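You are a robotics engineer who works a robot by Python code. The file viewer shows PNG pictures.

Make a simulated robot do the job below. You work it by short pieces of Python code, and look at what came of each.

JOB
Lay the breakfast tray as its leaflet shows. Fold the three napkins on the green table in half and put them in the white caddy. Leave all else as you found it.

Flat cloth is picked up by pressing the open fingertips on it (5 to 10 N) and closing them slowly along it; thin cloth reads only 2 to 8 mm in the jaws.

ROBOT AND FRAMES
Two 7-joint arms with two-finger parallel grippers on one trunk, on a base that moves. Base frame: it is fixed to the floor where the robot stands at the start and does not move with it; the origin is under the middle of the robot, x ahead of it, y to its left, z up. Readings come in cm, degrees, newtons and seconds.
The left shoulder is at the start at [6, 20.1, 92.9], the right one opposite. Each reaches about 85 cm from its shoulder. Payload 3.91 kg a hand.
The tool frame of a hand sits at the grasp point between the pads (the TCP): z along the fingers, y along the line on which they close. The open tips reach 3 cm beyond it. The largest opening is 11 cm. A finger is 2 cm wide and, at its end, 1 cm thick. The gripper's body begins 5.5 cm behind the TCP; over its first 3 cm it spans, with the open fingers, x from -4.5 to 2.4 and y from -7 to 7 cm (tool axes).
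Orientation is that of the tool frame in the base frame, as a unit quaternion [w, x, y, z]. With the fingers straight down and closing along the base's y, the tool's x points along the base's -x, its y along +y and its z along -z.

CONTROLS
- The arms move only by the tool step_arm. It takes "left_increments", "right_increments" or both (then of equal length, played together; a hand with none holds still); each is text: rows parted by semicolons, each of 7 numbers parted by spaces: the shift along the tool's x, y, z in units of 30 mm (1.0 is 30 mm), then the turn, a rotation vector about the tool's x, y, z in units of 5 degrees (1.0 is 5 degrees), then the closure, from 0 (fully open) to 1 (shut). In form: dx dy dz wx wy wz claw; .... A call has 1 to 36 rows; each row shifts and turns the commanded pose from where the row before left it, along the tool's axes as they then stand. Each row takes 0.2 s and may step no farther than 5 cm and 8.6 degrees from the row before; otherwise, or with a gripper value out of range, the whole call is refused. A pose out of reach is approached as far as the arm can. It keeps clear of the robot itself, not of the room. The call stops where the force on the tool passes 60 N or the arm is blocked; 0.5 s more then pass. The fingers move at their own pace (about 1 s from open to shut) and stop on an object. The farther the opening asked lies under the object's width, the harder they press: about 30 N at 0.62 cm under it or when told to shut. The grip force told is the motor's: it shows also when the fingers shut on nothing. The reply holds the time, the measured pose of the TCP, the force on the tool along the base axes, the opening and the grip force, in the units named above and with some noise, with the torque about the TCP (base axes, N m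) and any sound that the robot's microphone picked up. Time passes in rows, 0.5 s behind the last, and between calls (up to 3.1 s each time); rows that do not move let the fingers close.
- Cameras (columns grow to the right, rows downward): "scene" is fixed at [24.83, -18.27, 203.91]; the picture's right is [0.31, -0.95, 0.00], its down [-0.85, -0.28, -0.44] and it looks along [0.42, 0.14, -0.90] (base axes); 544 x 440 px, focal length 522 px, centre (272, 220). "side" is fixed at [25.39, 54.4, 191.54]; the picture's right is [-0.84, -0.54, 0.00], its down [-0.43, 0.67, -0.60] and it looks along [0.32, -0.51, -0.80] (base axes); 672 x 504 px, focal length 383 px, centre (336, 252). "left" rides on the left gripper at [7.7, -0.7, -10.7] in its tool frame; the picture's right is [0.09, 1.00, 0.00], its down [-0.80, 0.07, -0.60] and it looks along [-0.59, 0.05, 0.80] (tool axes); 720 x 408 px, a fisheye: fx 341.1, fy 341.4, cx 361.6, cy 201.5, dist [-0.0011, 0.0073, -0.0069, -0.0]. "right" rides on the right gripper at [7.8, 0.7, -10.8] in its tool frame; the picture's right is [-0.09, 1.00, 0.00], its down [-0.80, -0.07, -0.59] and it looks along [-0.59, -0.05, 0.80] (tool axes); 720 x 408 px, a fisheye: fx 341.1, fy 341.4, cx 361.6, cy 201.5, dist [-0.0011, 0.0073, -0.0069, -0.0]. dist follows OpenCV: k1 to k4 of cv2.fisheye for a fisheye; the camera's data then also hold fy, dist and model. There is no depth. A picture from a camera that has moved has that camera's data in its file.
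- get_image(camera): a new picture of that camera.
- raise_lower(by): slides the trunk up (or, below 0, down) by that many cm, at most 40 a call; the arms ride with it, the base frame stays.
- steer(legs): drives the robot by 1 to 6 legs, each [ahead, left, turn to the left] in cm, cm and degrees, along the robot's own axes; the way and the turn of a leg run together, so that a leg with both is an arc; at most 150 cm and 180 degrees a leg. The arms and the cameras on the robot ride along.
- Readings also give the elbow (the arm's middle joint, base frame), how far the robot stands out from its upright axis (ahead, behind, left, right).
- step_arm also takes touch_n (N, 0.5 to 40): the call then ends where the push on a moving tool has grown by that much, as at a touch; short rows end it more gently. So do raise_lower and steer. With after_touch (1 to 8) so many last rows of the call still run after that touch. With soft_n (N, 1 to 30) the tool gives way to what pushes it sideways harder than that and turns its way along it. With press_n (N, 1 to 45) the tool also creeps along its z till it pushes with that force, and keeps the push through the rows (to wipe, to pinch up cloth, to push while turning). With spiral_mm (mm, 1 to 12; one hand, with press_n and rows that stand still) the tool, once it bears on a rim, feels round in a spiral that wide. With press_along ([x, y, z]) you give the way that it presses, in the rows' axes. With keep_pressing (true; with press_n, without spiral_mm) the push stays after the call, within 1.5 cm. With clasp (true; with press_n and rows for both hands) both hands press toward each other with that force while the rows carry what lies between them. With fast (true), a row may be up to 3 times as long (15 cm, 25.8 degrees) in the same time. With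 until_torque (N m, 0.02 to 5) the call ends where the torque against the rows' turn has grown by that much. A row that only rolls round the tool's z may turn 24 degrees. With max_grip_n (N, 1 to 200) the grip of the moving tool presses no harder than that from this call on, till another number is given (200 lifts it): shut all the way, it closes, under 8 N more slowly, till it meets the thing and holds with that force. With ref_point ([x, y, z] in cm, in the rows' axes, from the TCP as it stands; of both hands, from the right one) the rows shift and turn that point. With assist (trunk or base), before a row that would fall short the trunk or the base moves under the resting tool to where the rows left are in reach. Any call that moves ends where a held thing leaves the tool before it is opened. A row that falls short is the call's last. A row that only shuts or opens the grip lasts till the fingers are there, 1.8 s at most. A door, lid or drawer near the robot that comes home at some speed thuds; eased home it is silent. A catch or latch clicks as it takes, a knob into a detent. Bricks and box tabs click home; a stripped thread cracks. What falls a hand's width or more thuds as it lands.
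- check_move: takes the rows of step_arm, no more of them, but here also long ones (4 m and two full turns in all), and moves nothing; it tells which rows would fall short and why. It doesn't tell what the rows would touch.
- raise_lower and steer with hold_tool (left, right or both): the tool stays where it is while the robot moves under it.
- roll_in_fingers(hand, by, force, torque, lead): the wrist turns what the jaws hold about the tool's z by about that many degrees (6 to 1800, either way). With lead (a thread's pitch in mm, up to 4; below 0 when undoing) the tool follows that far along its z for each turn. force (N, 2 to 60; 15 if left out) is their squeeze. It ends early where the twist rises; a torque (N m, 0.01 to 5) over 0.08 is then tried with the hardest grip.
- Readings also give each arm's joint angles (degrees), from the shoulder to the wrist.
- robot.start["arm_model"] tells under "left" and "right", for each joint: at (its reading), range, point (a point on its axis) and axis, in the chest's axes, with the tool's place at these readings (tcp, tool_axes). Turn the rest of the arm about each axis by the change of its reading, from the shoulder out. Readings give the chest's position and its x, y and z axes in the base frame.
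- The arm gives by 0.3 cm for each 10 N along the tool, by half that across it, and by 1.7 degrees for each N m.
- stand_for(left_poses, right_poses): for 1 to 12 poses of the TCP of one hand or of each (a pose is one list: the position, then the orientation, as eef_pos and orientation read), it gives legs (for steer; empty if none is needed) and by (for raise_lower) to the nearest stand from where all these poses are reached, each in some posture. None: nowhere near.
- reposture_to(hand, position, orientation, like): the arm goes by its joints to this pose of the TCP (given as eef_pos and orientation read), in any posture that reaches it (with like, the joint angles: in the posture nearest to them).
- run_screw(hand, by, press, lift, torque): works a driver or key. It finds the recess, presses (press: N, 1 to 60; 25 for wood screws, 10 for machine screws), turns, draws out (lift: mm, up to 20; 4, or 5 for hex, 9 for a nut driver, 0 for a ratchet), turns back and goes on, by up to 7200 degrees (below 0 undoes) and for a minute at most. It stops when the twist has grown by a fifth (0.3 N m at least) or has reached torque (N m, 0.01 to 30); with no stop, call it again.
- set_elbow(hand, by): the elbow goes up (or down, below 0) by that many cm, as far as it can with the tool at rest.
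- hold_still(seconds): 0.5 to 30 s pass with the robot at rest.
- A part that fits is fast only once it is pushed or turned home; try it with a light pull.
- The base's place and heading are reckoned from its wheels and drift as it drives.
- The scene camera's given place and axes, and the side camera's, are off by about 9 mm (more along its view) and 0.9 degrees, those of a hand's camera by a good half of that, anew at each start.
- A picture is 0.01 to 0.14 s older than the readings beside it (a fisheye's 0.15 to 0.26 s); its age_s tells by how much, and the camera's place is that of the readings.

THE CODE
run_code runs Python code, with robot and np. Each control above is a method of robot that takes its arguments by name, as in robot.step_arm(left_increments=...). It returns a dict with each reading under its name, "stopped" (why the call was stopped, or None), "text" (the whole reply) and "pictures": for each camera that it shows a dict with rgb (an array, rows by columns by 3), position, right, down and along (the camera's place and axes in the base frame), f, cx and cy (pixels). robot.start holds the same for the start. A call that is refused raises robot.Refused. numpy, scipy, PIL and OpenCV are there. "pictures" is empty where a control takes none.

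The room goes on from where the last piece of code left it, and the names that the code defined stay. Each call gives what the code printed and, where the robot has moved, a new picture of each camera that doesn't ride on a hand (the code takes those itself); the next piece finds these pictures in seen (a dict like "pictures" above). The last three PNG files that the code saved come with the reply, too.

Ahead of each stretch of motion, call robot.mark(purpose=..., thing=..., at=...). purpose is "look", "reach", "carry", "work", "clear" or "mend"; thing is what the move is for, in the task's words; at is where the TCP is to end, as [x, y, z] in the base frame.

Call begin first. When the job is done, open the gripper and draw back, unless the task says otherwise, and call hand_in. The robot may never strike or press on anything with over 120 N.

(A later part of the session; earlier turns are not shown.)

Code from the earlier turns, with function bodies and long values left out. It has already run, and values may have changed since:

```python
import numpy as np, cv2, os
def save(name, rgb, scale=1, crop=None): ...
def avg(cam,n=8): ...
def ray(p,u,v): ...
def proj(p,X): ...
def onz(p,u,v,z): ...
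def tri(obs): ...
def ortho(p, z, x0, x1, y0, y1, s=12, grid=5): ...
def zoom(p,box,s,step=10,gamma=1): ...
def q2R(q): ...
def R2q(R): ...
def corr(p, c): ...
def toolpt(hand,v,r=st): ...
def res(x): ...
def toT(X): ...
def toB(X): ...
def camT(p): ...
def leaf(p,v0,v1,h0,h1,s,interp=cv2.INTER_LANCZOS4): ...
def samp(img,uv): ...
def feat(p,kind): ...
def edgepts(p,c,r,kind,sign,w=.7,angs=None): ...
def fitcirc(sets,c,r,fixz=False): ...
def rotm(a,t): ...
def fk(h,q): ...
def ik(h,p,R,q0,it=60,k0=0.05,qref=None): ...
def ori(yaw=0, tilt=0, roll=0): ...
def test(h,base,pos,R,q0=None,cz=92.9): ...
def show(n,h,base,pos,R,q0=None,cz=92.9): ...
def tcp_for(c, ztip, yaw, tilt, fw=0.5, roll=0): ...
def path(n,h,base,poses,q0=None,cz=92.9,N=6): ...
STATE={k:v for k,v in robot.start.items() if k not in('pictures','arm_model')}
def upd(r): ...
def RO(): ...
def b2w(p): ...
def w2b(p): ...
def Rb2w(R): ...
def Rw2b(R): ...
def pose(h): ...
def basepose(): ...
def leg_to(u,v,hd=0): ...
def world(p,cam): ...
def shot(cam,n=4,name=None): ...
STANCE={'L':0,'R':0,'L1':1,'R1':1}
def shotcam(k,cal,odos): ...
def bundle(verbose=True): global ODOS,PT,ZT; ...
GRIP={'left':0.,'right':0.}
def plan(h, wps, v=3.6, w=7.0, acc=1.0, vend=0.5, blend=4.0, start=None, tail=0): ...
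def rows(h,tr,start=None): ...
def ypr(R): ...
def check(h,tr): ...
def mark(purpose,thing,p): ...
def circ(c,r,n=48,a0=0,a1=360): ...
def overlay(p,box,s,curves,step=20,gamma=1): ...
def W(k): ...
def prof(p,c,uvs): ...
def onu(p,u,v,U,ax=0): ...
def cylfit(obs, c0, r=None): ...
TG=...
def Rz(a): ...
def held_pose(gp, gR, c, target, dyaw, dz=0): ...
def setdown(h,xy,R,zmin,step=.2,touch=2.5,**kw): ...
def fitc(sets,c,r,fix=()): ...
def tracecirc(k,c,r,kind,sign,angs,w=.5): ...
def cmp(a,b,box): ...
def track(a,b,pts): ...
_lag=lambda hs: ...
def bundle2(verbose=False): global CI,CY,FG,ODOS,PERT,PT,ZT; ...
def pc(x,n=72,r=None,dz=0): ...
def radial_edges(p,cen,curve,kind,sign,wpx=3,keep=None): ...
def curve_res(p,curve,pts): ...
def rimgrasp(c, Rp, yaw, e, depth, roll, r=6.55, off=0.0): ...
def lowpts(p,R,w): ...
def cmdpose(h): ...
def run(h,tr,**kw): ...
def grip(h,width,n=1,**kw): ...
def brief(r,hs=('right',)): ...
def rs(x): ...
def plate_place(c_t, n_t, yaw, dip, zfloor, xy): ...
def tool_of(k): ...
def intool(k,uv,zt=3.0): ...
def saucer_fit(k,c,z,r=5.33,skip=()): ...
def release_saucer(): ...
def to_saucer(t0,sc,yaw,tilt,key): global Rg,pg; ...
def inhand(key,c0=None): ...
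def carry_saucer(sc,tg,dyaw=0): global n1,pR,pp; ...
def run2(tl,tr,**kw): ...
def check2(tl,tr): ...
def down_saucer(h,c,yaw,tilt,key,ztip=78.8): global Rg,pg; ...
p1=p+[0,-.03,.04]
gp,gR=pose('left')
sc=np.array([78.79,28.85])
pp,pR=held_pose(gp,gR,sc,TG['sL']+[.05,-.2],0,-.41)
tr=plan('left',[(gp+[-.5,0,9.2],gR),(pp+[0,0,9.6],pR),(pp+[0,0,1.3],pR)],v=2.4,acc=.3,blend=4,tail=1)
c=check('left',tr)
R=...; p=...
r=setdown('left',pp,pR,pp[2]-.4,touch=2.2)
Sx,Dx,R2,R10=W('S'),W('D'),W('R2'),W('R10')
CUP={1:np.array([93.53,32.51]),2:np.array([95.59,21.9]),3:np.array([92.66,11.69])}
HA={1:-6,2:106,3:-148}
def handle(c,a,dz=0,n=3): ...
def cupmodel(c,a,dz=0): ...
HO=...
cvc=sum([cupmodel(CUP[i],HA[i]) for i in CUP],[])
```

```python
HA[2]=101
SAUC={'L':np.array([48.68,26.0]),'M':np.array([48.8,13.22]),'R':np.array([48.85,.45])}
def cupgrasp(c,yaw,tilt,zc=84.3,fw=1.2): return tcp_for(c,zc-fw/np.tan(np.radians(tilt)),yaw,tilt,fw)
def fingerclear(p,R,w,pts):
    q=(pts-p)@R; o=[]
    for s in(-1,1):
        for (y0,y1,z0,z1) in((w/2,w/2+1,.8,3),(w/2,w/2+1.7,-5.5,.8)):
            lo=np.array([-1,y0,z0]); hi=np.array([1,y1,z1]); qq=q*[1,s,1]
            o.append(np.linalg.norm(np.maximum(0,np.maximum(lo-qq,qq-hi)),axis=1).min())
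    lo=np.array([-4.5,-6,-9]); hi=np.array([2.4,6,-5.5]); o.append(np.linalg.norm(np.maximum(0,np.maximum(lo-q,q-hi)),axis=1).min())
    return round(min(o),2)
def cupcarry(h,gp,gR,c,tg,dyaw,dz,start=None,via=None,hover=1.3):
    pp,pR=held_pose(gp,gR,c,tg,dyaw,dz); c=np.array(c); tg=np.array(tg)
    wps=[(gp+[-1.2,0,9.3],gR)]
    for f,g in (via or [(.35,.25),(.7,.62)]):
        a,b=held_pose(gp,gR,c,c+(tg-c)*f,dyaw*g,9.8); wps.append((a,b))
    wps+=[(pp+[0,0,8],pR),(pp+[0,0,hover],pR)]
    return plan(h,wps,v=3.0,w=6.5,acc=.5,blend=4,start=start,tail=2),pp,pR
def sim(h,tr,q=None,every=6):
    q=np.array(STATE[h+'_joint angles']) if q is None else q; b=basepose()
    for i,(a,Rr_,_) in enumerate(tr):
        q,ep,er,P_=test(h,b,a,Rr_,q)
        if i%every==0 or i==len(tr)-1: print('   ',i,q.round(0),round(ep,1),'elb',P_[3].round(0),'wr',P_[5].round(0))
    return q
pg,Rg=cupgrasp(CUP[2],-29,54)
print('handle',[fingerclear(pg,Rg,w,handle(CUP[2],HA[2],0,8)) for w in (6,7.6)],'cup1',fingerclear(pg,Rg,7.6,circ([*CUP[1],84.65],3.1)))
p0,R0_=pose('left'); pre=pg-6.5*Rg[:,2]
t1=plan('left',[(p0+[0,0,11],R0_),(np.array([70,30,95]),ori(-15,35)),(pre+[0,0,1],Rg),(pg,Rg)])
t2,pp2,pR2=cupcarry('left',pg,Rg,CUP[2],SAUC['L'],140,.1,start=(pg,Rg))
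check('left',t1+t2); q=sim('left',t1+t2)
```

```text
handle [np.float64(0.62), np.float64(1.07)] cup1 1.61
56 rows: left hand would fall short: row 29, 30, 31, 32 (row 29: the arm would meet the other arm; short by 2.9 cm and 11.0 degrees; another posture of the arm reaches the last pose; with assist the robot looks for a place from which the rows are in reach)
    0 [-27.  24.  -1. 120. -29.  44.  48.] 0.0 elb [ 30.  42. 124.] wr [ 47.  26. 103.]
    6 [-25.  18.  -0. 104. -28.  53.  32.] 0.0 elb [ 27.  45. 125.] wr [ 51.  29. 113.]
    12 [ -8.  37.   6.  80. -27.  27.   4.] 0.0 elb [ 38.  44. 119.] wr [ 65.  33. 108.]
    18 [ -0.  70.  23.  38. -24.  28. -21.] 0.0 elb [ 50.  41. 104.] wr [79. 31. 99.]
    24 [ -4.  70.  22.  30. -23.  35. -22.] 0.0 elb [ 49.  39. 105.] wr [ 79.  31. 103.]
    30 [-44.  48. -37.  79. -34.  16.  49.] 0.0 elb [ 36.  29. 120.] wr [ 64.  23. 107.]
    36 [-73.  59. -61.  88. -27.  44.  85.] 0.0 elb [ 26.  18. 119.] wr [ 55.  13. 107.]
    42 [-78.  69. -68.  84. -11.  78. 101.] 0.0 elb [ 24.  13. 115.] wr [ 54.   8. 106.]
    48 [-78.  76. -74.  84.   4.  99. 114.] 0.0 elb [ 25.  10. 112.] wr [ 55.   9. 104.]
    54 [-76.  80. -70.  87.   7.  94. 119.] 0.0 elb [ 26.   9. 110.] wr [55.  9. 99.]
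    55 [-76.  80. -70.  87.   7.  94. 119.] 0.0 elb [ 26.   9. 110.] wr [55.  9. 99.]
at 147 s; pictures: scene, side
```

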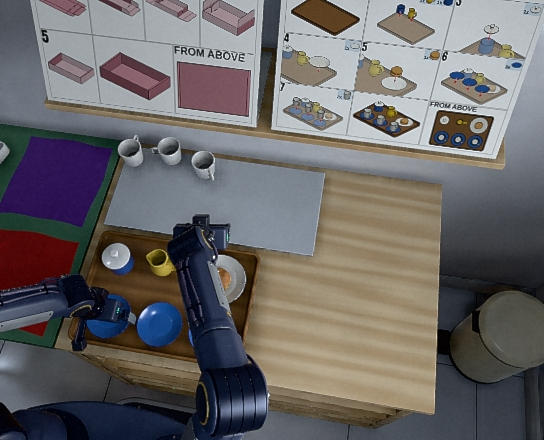

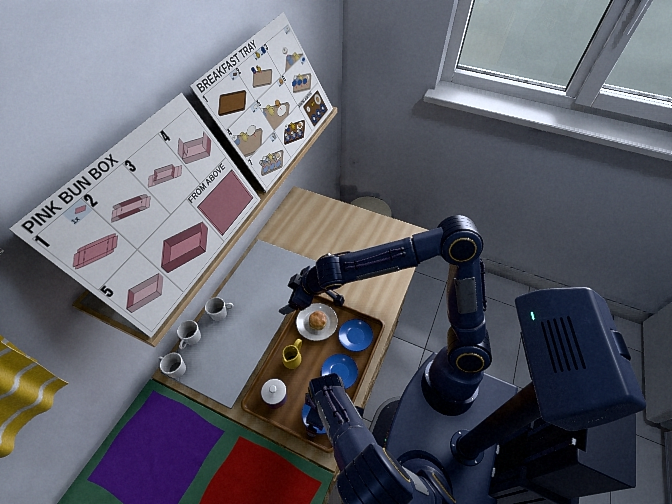

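```python
PARK=(np.array([62,-22,96]),ori(0,30))
tP=plan('right',[PARK])
check2(t1+t2,tP)
pg1,Rg1=cupgrasp(CUP[1],8,48,zc=83.6)
t3=plan('left',[(pp2-5*pR2[:,2]+[0,0,5],pR2),(np.array([60,26,97]),ori(55,50)),(pg1-6*Rg1[:,2]+[0,0,3],Rg1),(pg1,Rg1)],start=(pp2,pR2))
t4,pp1,pR1=cupcarry('left',pg1,Rg1,CUP[1],SAUC['R'],-117,.1,start=(pg1,Rg1))
q=sim('left',t3+t4,q,8)
allp=t1+t2+t3+t4
idx=np.linspace(0,len(allp)-1,36).round().astype(int)
try: check2(allp,tP)
except Exception as e: print(e)
```

```text
56 rows: every row is in reach
    0 [-75.  80. -69.  86.   8.  94. 120.] 0.0 elb [ 26.   9. 109.] wr [55.  9. 98.]
    8 [-81.  69. -72.  85.  -7.  78.  96.] 0.0 elb [ 23.  13. 115.] wr [ 53.   9. 108.]
    16 [-53.  54. -53.  80. -24.  32.  63.] 0.0 elb [ 34.  24. 119.] wr [ 63.  22. 107.]
    24 [-16.  69. -24.  43. -21.  27.  30.] 0.0 elb [ 48.  33. 108.] wr [77. 30. 98.]
    32 [-23.  48. -17.  65. -23.  25.  20.] 0.0 elb [ 41.  36. 117.] wr [ 70.  29. 108.]
    40 [ -4.  33.  25.  96. -19.  20. -19.] 0.0 elb [ 36.  46. 120.] wr [ 57.  26. 108.]
    48 [  3.  49.  53.  96. -16.  41. -53.] 0.0 elb [ 43.  46. 113.] wr [ 54.  18. 107.]
    56 [  2.  58.  50.  97. -19.  38. -61.] 0.0 elb [ 46.  44. 109.] wr [ 54.  16. 100.]
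    57 [  2.  58.  50.  97. -19.  38. -61.] 0.0 elb [ 46.  44. 109.] wr [ 54.  16. 100.]
114 rows: every row is in reach
at 147 s; pictures: scene, side
```

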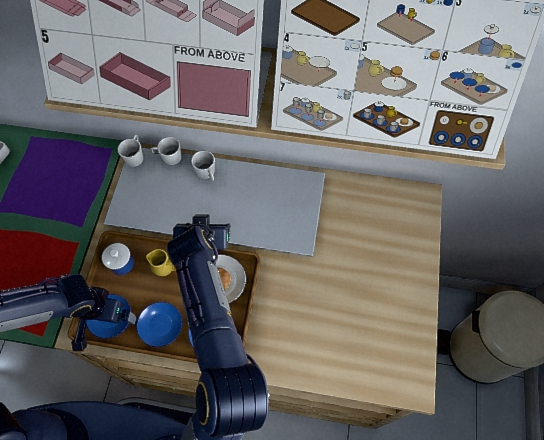

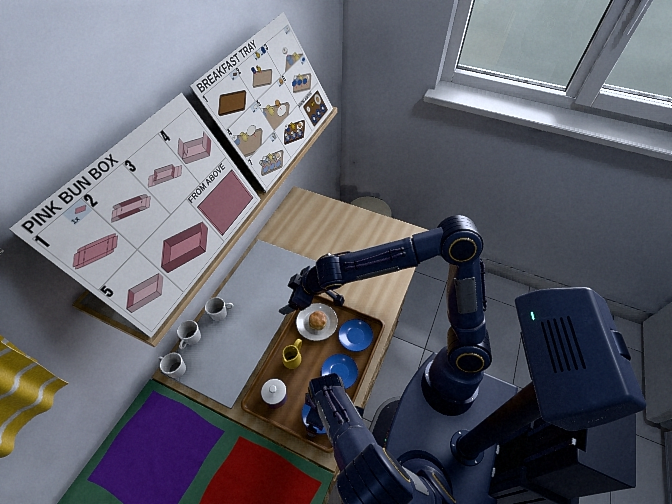

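```python
p0,R0_=cmdpose('left'); mark('clear','blue saucer',p0+[0,0,11])
r=grip('left',11); p0,R0_=cmdpose('left')
t0=[(p0+[0,0,z],R0_,0.) for z in (.3,.8,1.6)]
pg,Rg=cupgrasp(CUP[2],-29,54); pre=pg-6.5*Rg[:,2]+[0,0,.5]
tl=t0+plan('left',[(p0+[0,0,11.5],R0_),(np.array([70,30,95]),ori(-15,35),7.8),(pre,Rg)],start=t0[-1][:2],tail=2)
if check2(tl,tP):
    mark('reach','white cup',pg); r=run2(tl,tP)
    n=shot('left',5,'L5'); STANCE['L5']=1
    save('a.png',overlay(n,(160,0,660,300),3,cvc))
```

```text
left t 147.2 pos [48.56 26.03 81.78] yaw/tilt -0.2 4.9 F [-0.1, -0.4, 0.1] M [0.04, -0.01, 0.0] w 10.99 gf 0.1 q [-26, 24, -2, 121, -30, 42, 49]
  >> ['left_mean force: [-0.08, -0.34, -0.6]']
24 rows: every row is in reach
left t 152.1 pos [89.92 24.96 89.69] yaw/tilt -29.2 54.2 F [-0.4, 0.0, 0.1] M [-0.04, 0.06, -0.02] w 7.8 gf 0.1 q [4, 58, 22, 54, -25, 23, -18]
right t 152.1 pos [ 61.98 -22.07  95.82] yaw/tilt 1.0 30.2 F [0.1, -0.1, -0.3] M [0.01, -0.02, 0.01] w 8.21 gf 0.1 q [22, 9, 6, 95, -13, 42, -16]
  >> ['left_mean force: [-0.38, 0.05, -0.06]', 'right_mean force: [0.14, -0.06, -0.36]']
at 152 s; pictures: scene, side, a.png
```

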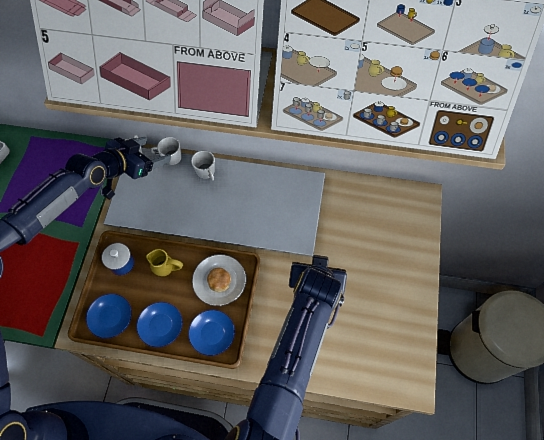

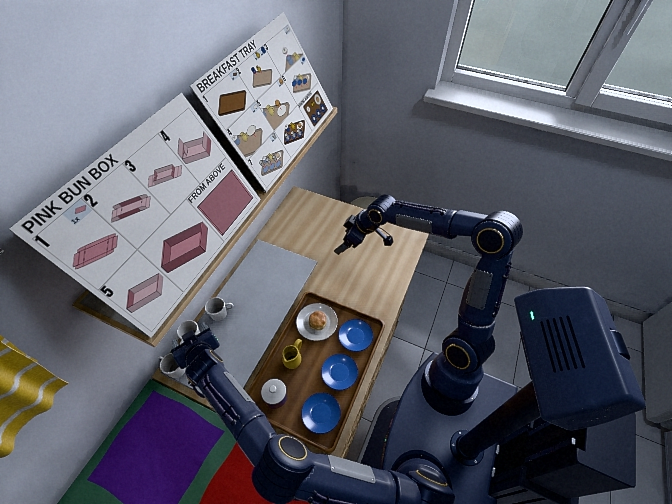

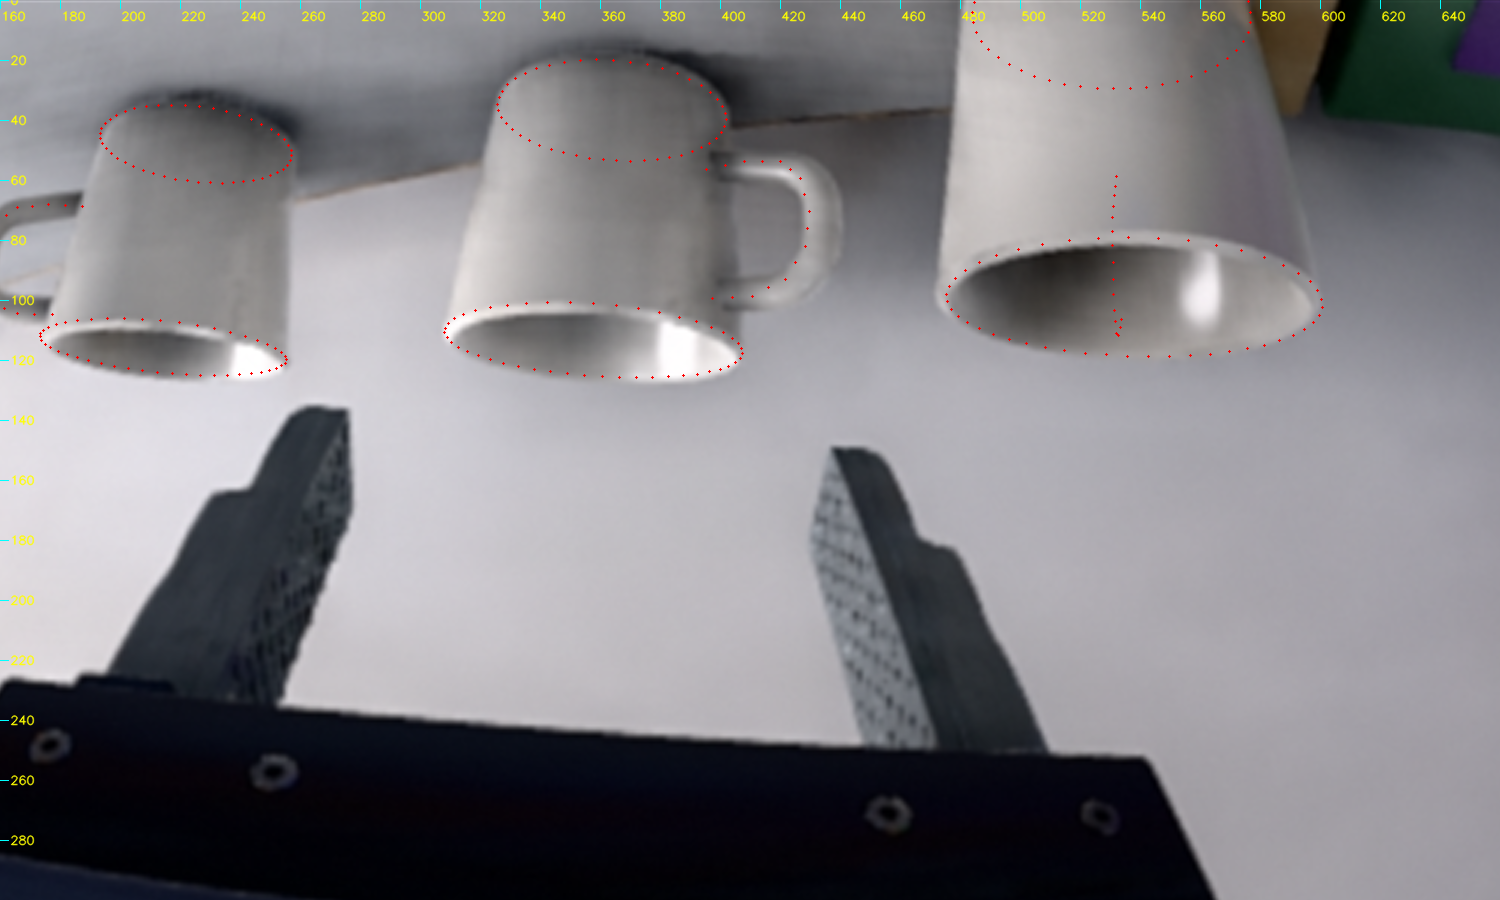

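```python
S3=shot('scene',10,'S3'); D3=shot('side',10,'D3')
for k in SAUC:
    c=(*SAUC[k],79.8); x,m=fitc([(p,edgepts(p,c,5.35,'blue',-1,.7)) for p in(S3,D3)],c,5.35,(2,)); print(k,x,m)
c=(78.85,28.9,80.2); print('bias check',fitc([(p,edgepts(p,c,5.35,'blue',-1,.7)) for p in(W('S'),W('D'))],c,5.35,(2,)))
HO[2]+=[('L5',(435,74)),('L5',(425,56)),('L5',(424,96))]
f=lambda a:np.array([np.linalg.norm(proj(W(k),handle(CUP[2],a,0,25))-uv,axis=1).min()/(.5 if k in 'SD' else 1.2) for k,uv in HO[2]])
al=np.arange(85,110,1.); HA[2]=al[np.argmin([np.sum(f(a)**2) for a in al])]; print(HA[2],f(HA[2]).round(1))
for yaw,zc in((-29,84.3),(-32,84.4),(-34,84.4)):
    a,b=cupgrasp(CUP[2],yaw,55,zc); print(yaw,[fingerclear(a,b,w,handle(CUP[2],HA[2],0,8)) for w in (6,7.6)],fingerclear(a,b,7.8,circ([*CUP[1],84.65],3.1)),np.linalg.norm(a-20.5*b[:,2]-[17.8,37.6,92.9]).round(1))
```

```text
L [48.838 26.009 79.8    5.576] 0.057
M [48.779 13.293 79.8    5.566] 0.052
R [48.896  0.478 79.8    5.613] 0.048
bias check (array([79.005, 28.878, 80.2  ,  5.365]), np.float64(0.054))
101.0 [1.3 0.9 1.1 1.  1.5 1.9 1.2 1.3 3.6 1.2 2. ]
-29 [np.float64(0.59), np.float64(1.04)] 1.5 62.5
-32 [np.float64(0.79), np.float64(1.26)] 1.66 62.9
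-34 [np.float64(0.88), np.float64(1.37)] 1.71 63.2
at 152 s; pictures: none, as the robot has not moved
```

```python
SAUC={'L':np.array([48.72,26.02]),'M':np.array([48.72,13.27]),'R':np.array([48.82,.47])}
CUP[2]=np.array([95.55,21.9]); CUP[1]=np.array([93.48,32.42]); HA[2]=100
pg,Rg=cupgrasp(CUP[2],-31,55,84.3)
r=run('left',plan('left',[(pg-3*Rg[:,2],Rg),(pg,Rg)],v=2,blend=2,vend=.3),touch_n=4)
if not r['stopped']:
    r=grip('left',0,max_grip_n=18); gp,gR=pose('left')
    n0=shot('left',3)
    save('a.png',overlay(n0,(200,40,560,280),4,cupmodel(CUP[2],HA[2])))
```

```text
left t 155.2 pos [94.48 22.45 85.34] yaw/tilt -31.4 55.1 F [-0.5, 0.0, -0.1] M [-0.07, 0.02, -0.01] w 7.8 gf 0.0 q [2, 73, 27, 35, -24, 29, -27]
left t 156.4 pos [94.49 22.45 85.26] yaw/tilt -31.2 54.9 F [-0.6, -0.2, 0.1] M [-0.04, 0.03, 0.01] w 6.0 gf 17.3 q [2, 73, 27, 34, -24, 29, -27]
  >> ['left_mean force: [-0.66, -0.07, 0.06]']
at 156 s; pictures: scene, side, a.png
```

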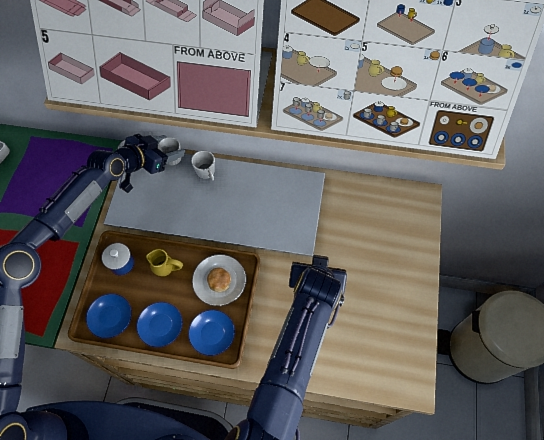

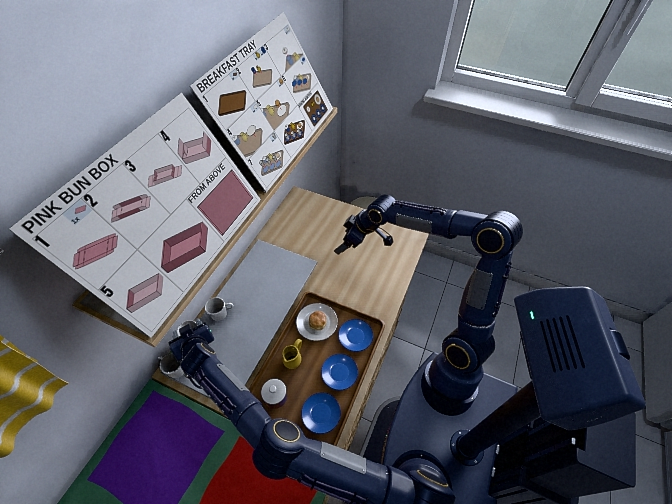

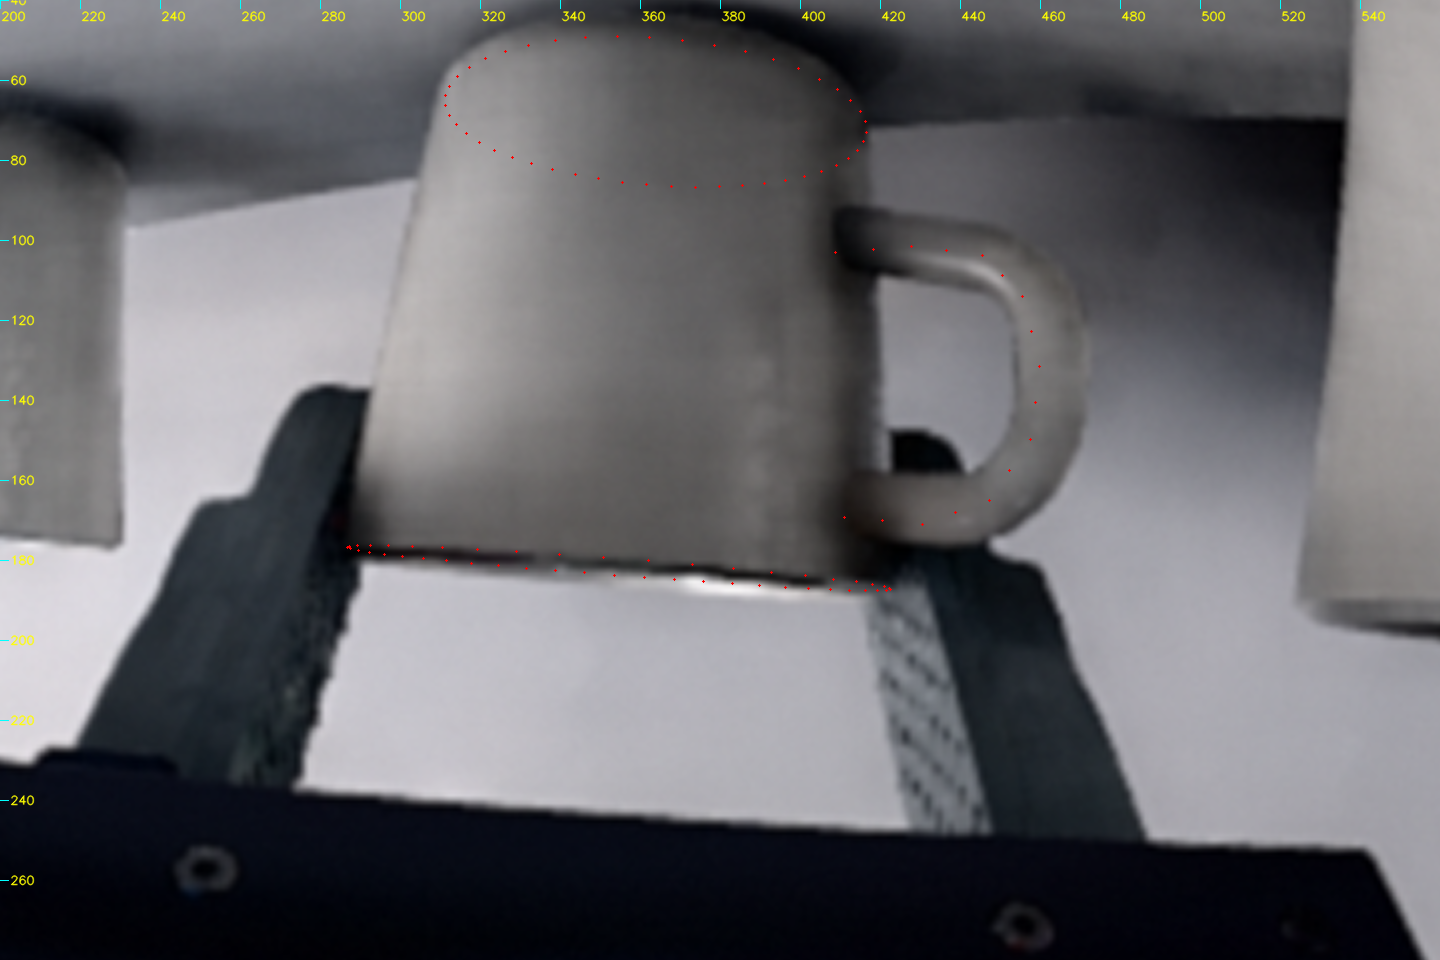

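```python
def lift_check(h,box):
    a=shot(h,2); p,R=cmdpose(h)
    r=run(h,[(p+[-.1*z,0,z],R,GRIP[h]) for z in(.3,.8,1.3,1.5,1.5)]); b=shot(h,2)
    A=cv2.cvtColor(a['rgb'],cv2.COLOR_RGB2GRAY); B=cv2.cvtColor(b['rgb'],cv2.COLOR_RGB2GRAY)
    q,s,e=cv2.calcOpticalFlowPyrLK(A,B,np.array(box,np.float32).reshape(-1,1,2),None,winSize=(15,15),maxLevel=1)
    d=q.reshape(-1,2)-np.array(box); print('shift in hand',d.round(1).tolist()); return (not r['stopped']) and np.median(np.linalg.norm(d,axis=1))<2.5,b
ok,b=lift_check('left',[(412,97),(412,163),(452,116),(372,183),(440,157)])
if ok:
    tr,pp,pR=cupcarry('left',gp,gR,CUP[2],SAUC['L'],140,.1)
    mark('carry','white cup',pp)
    c=check('left',tr)
    if 'every row' in c['text']:
        r=run('left',tr); print(pp); n1=shot('left',4,'L6'); STANCE['L6']=1; p,R=pose('left')
        cc=p+R@gR.T@(np.array([*CUP[2],79])-gp); print(cc)
        save('a.png',overlay(n1,(160,0,560,260),3.6,cupmodel(cc[:2],240,cc[2]-79)+[circ([*SAUC['L'],79.8],5.33,90),circ([*SAUC['L'],79.1],2.75)]))
else: save('a.png',zoom(b,(200,0,560,280),4))
```

```text
left t 157.7 pos [94.37 22.44 86.8 ] yaw/tilt -31.2 54.9 F [-0.6, -0.3, -1.2] M [-0.04, 0.0, 0.03] w 6.0 gf 16.6 q [1, 72, 27, 34, -24, 30, -26]
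shift in hand [[8.3, 79.8], [3.5, 10.6], [-77.0, -92.9], [-0.6, 0.0], [-0.5, -0.2]]
at 158 s; pictures: scene, side, a.png
```

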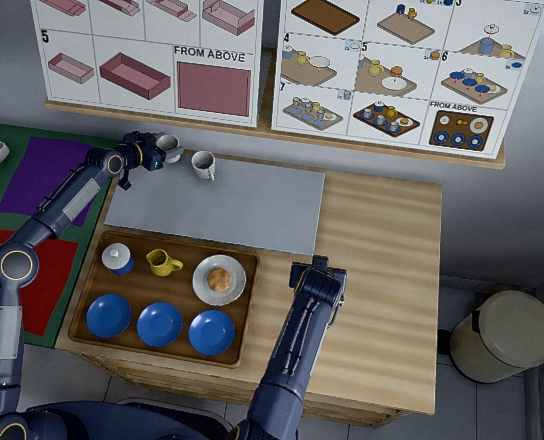

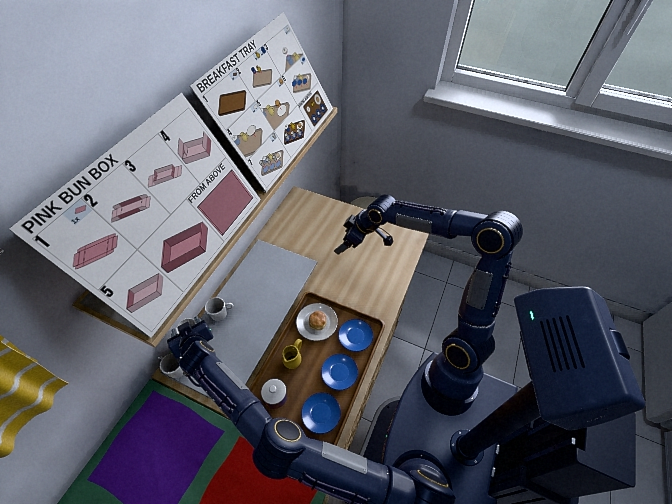

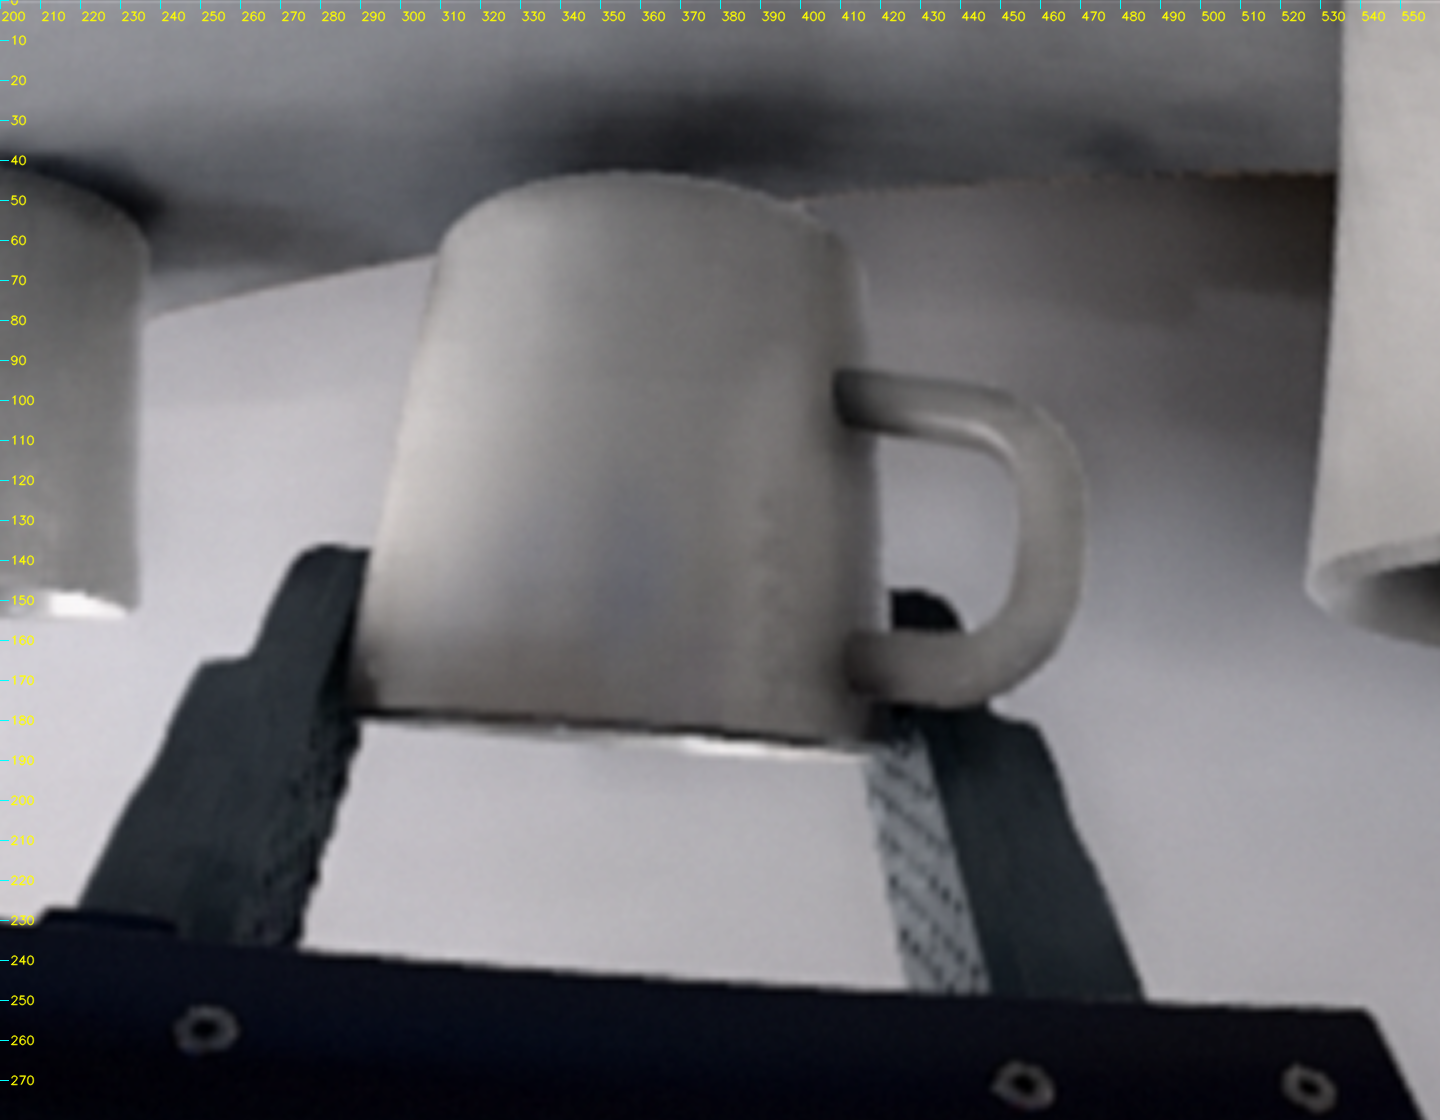

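```python
def to_saucer_with_cup(h,c,k,dyaw,key,**kw):
    global pp,pR
    tr,pp,pR=cupcarry(h,gp,gR,c,SAUC[k],dyaw,.1,**kw)
    mark('carry','white cup',pp)
    ch=check(h,tr)
    if 'every row' in ch['text']:
        r=run(h,tr); print(pp); n1=shot(h,4,key); STANCE[key]=1; p,R=pose(h)
        cc=p+R@gR.T@(np.array([*c,79])-gp); print(cc)
        save('a.png',overlay(n1,(160,0,560,260),3.6,cupmodel(cc[:2],240,cc[2]-79)+[circ([*SAUC[k],79.8],5.33,90),circ([*SAUC[k],79.1],2.75)]))
to_saucer_with_cup('left',CUP[2],'L',140,'L6')
```

```text
34 rows: every row is in reach
left t 165.2 pos [49.18 24.86 86.49] yaw/tilt 108.8 54.5 F [0.5, -0.3, -0.7] M [0.01, 0.0, 0.05] w 6.0 gf 17.1 q [-76, 78, -69, 90, 5, 91, 119]
  >> ['left_mean force: [0.47, -0.47, -0.69]']
[49.17741517 24.92044326 85.36      ]
[48.74254368 25.92720224 80.22226138]
at 165 s; pictures: scene, side, a.png
```

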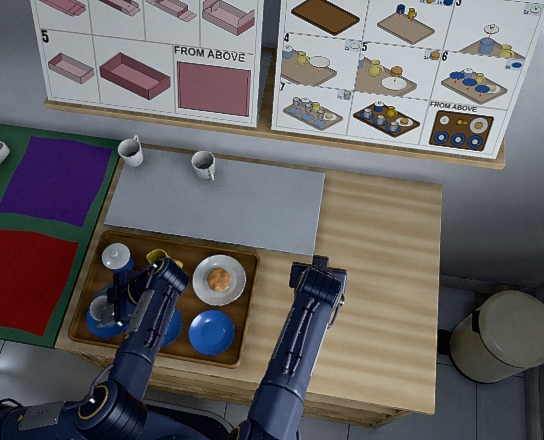

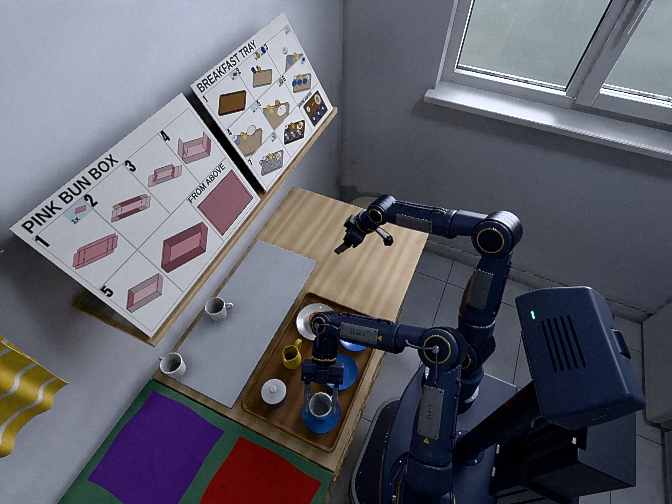

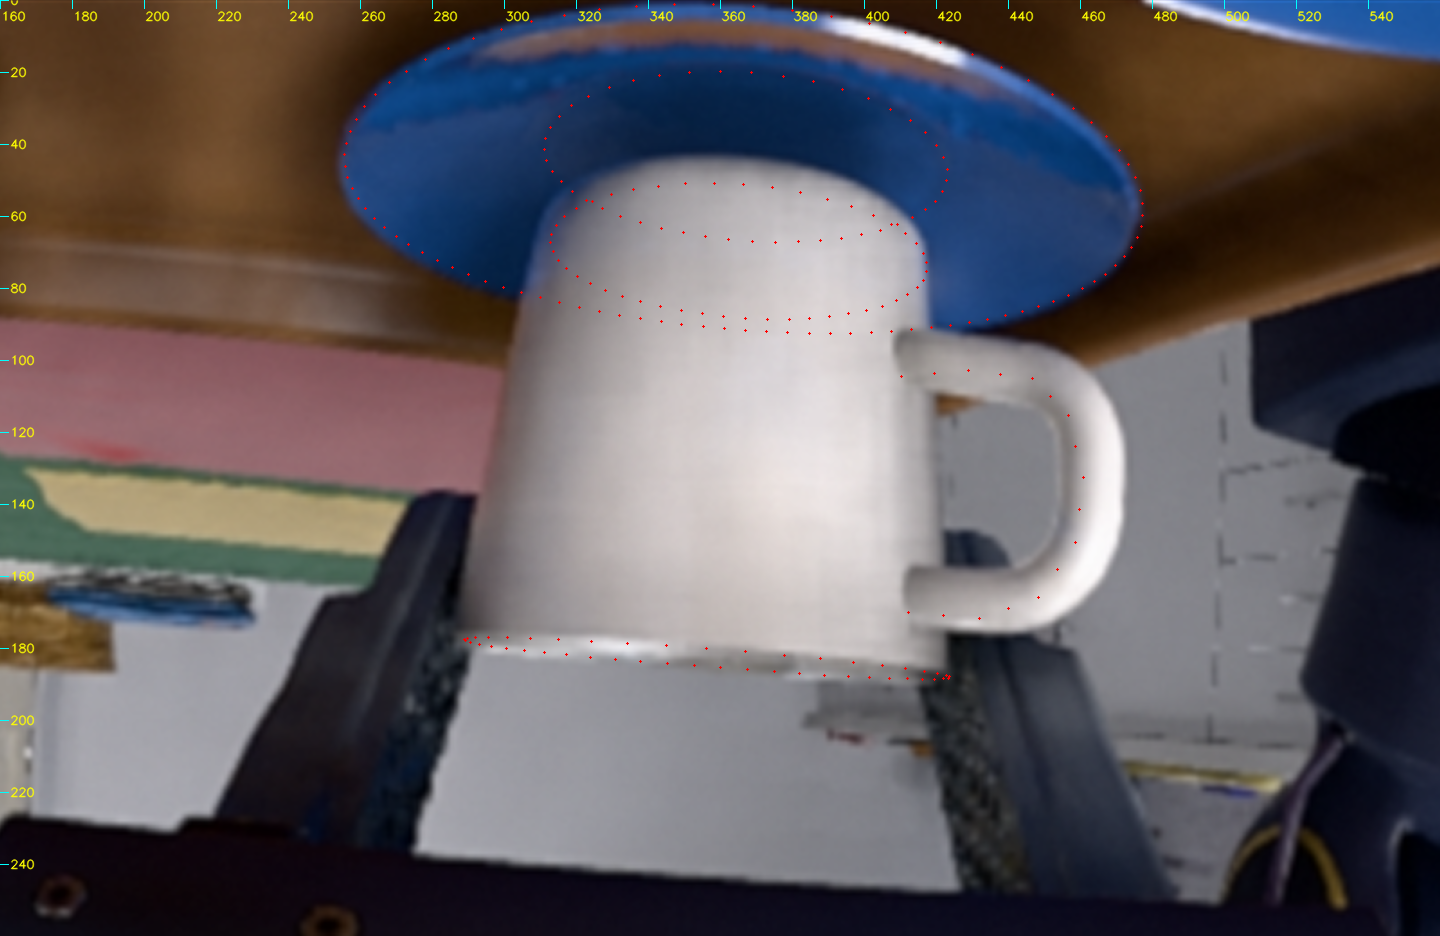

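```python
r=setdown('left',pp,pR,pp[2]-.6,touch=2.2); print(pose('left')[0]-pp)
p0,R0_=cmdpose('left'); mark('clear','white cup',p0-4*R0_[:,2]+[0,0,6])
r=grip('left',7.8); n=shot('left',2)
pg,Rg=cupgrasp(CUP[1],6,48,83.4,1.0); pre=pg-6.5*Rg[:,2]+[0,0,.5]
tl=plan('left',[(p0-3*R0_[:,2]+[0,0,6],R0_),(np.array([64,27,96]),ori(58,51)),(pre+[-1.5,0,2],Rg),(pre,Rg)],blend=3.5,tail=2)
c=check('left',tl)
if 'every row' in c['text']:
    mark('reach','white cup',pg); r=run('left',tl)
    n=shot('left',5,'L7'); STANCE['L7']=1
    save('a.png',overlay(n,(100,0,600,300),3,cupmodel(CUP[1],HA[1])+cupmodel(CUP[3],HA[3])))
    S4=shot('scene',6); D4=shot('side',6); cv_=cupmodel(SAUC['L'],240,.1)
    save('b.png',np.hstack([overlay(S4,(70,280,150,350),9,cv_),overlay(D4,(285,375,365,445),9,cv_)]))
```

```text
left t 167.0 pos [49.2  24.87 85.43] yaw/tilt 108.8 54.5 F [0.4, -0.5, -0.7] M [0.02, 0.0, 0.04] w 6.0 gf 16.9 q [-76, 79, -68, 90, 6, 90, 120]
  >> ["stopped in row 7 (left hand): the force on the tool changed by as much as was asked; the commanded pose now lies on the row's line, as far along as the tool got"]
[ 0.02200845 -0.05006752  0.07      ]
left t 167.8 pos [49.17 24.86 85.38] yaw/tilt 108.8 54.7 F [0.4, -0.4, 0.3] M [0.02, 0.0, 0.04] w 7.82 gf 0.0 q [-76, 79, -68, 90, 6, 90, 120]
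  >> ['left_mean force: [0.44, -0.43, 0.17]']
24 rows: every row is in reach
left t 172.7 pos [87.51 31.84 89.32] yaw/tilt 6.3 47.9 F [-0.2, -0.2, 0.2] M [-0.02, 0.05, -0.01] w 7.82 gf 0.1 q [-23, 54, -28, 63, -22, 22, 30]
  >> ['left_mean force: [-0.17, -0.05, 0.25]']
at 173 s; pictures: scene, side, a.png, b.png
```

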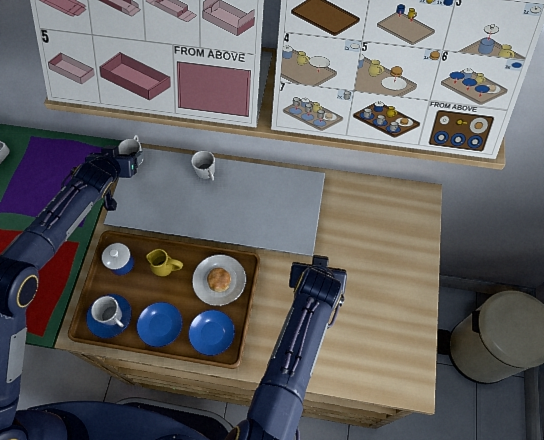

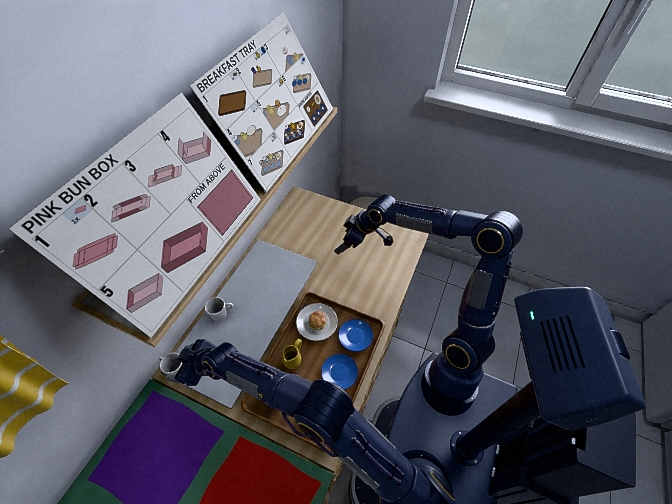

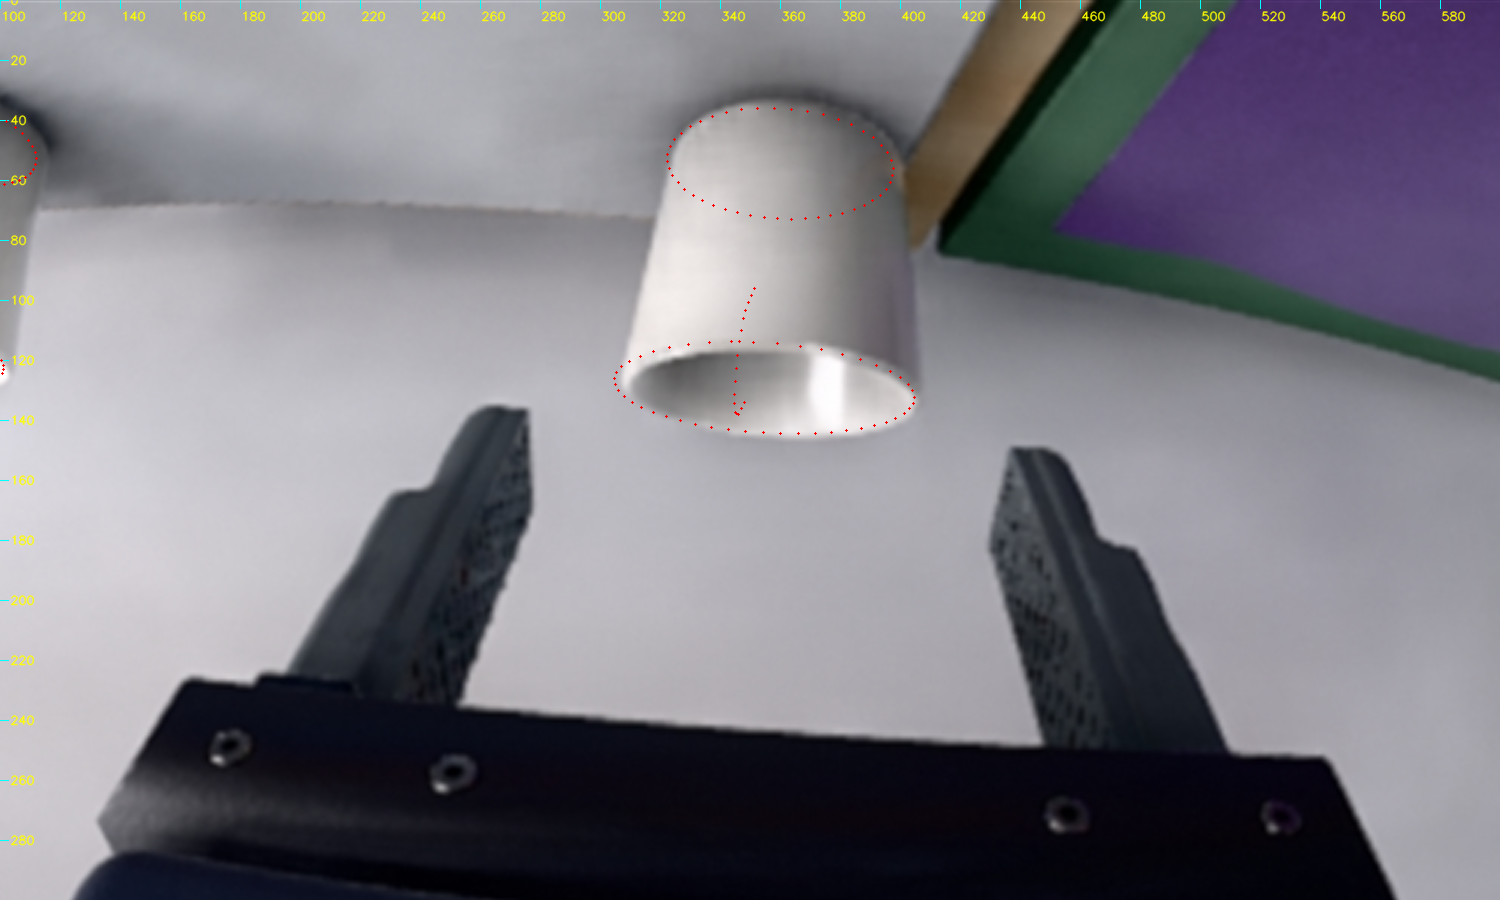

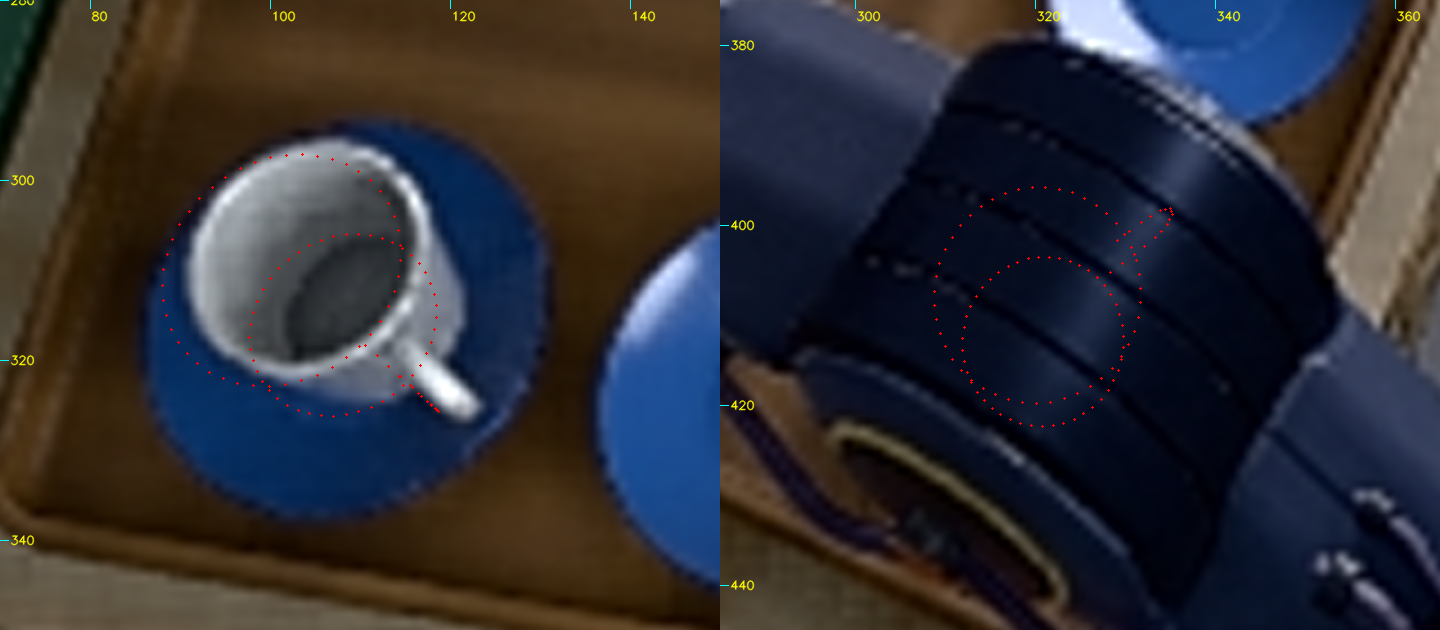

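```python
S4=shot('scene',16)
c=(*SAUC['L'],79.8); print('saucer',fitc([(S4,edgepts(S4,c,5.45,'blue',-1,.7,[a for a in range(0,360,6) if not 0<=a<=80]))],c,5.45,(2,)), 'before',fitc([(S3,edgepts(S3,c,5.45,'blue',-1,.7,[a for a in range(0,360,6) if not 0<=a<=80]))],c,5.45,(2,)))
c=(49.0,25.4,84.8); e=edgepts(S4,c,3.1,'R',-1,.6,range(-40,190,8)); print('cup rim',fitc([(S4,e)],c,3.1,(2,)))
cv_=cupmodel(np.array([49.05,25.35]),240,.15)+[circ([*SAUC['L'],79.8],5.33,90)]
save('a.png',np.hstack([overlay(S4,(70,280,150,350),9,cv_),overlay(S3,(70,280,150,350),9,cv_[-1:]+[circ([*SAUC['L'],79.15],2.75)])]))
L6=W('L6'); print(cylfit([(L6,287.5,178),(L6,423,188)],[48.7,26,3.08],3.08))
p,R=tool_of('L6'); print('saucer from L6',saucer_fit('L6',SAUC['L'],79.8,skip=[(60,160)])[:4])
save('b.png',overlay(seen_n if False else W('L6'),(160,0,560,260),3.6,[]))
```

```text
saucer (array([48.771, 25.796, 79.8  ,  5.505]), np.float64(0.054)) before (array([48.819, 25.863, 79.8  ,  5.557]), np.float64(0.043))
cup rim (array([49.096, 25.327, 84.8  ,  3.144]), np.float64(0.014))
(array([48.8 , 25.89,  3.08]), array([-0.,  0.,  0.]))
saucer from L6 (array([48.713, 26.188, 79.8  ,  5.53 ]), np.float64(0.049), array([48.634, 26.22 , 79.8  ,  5.514]), np.float64(0.122))
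at 173 s; pictures: a.png, b.png
```

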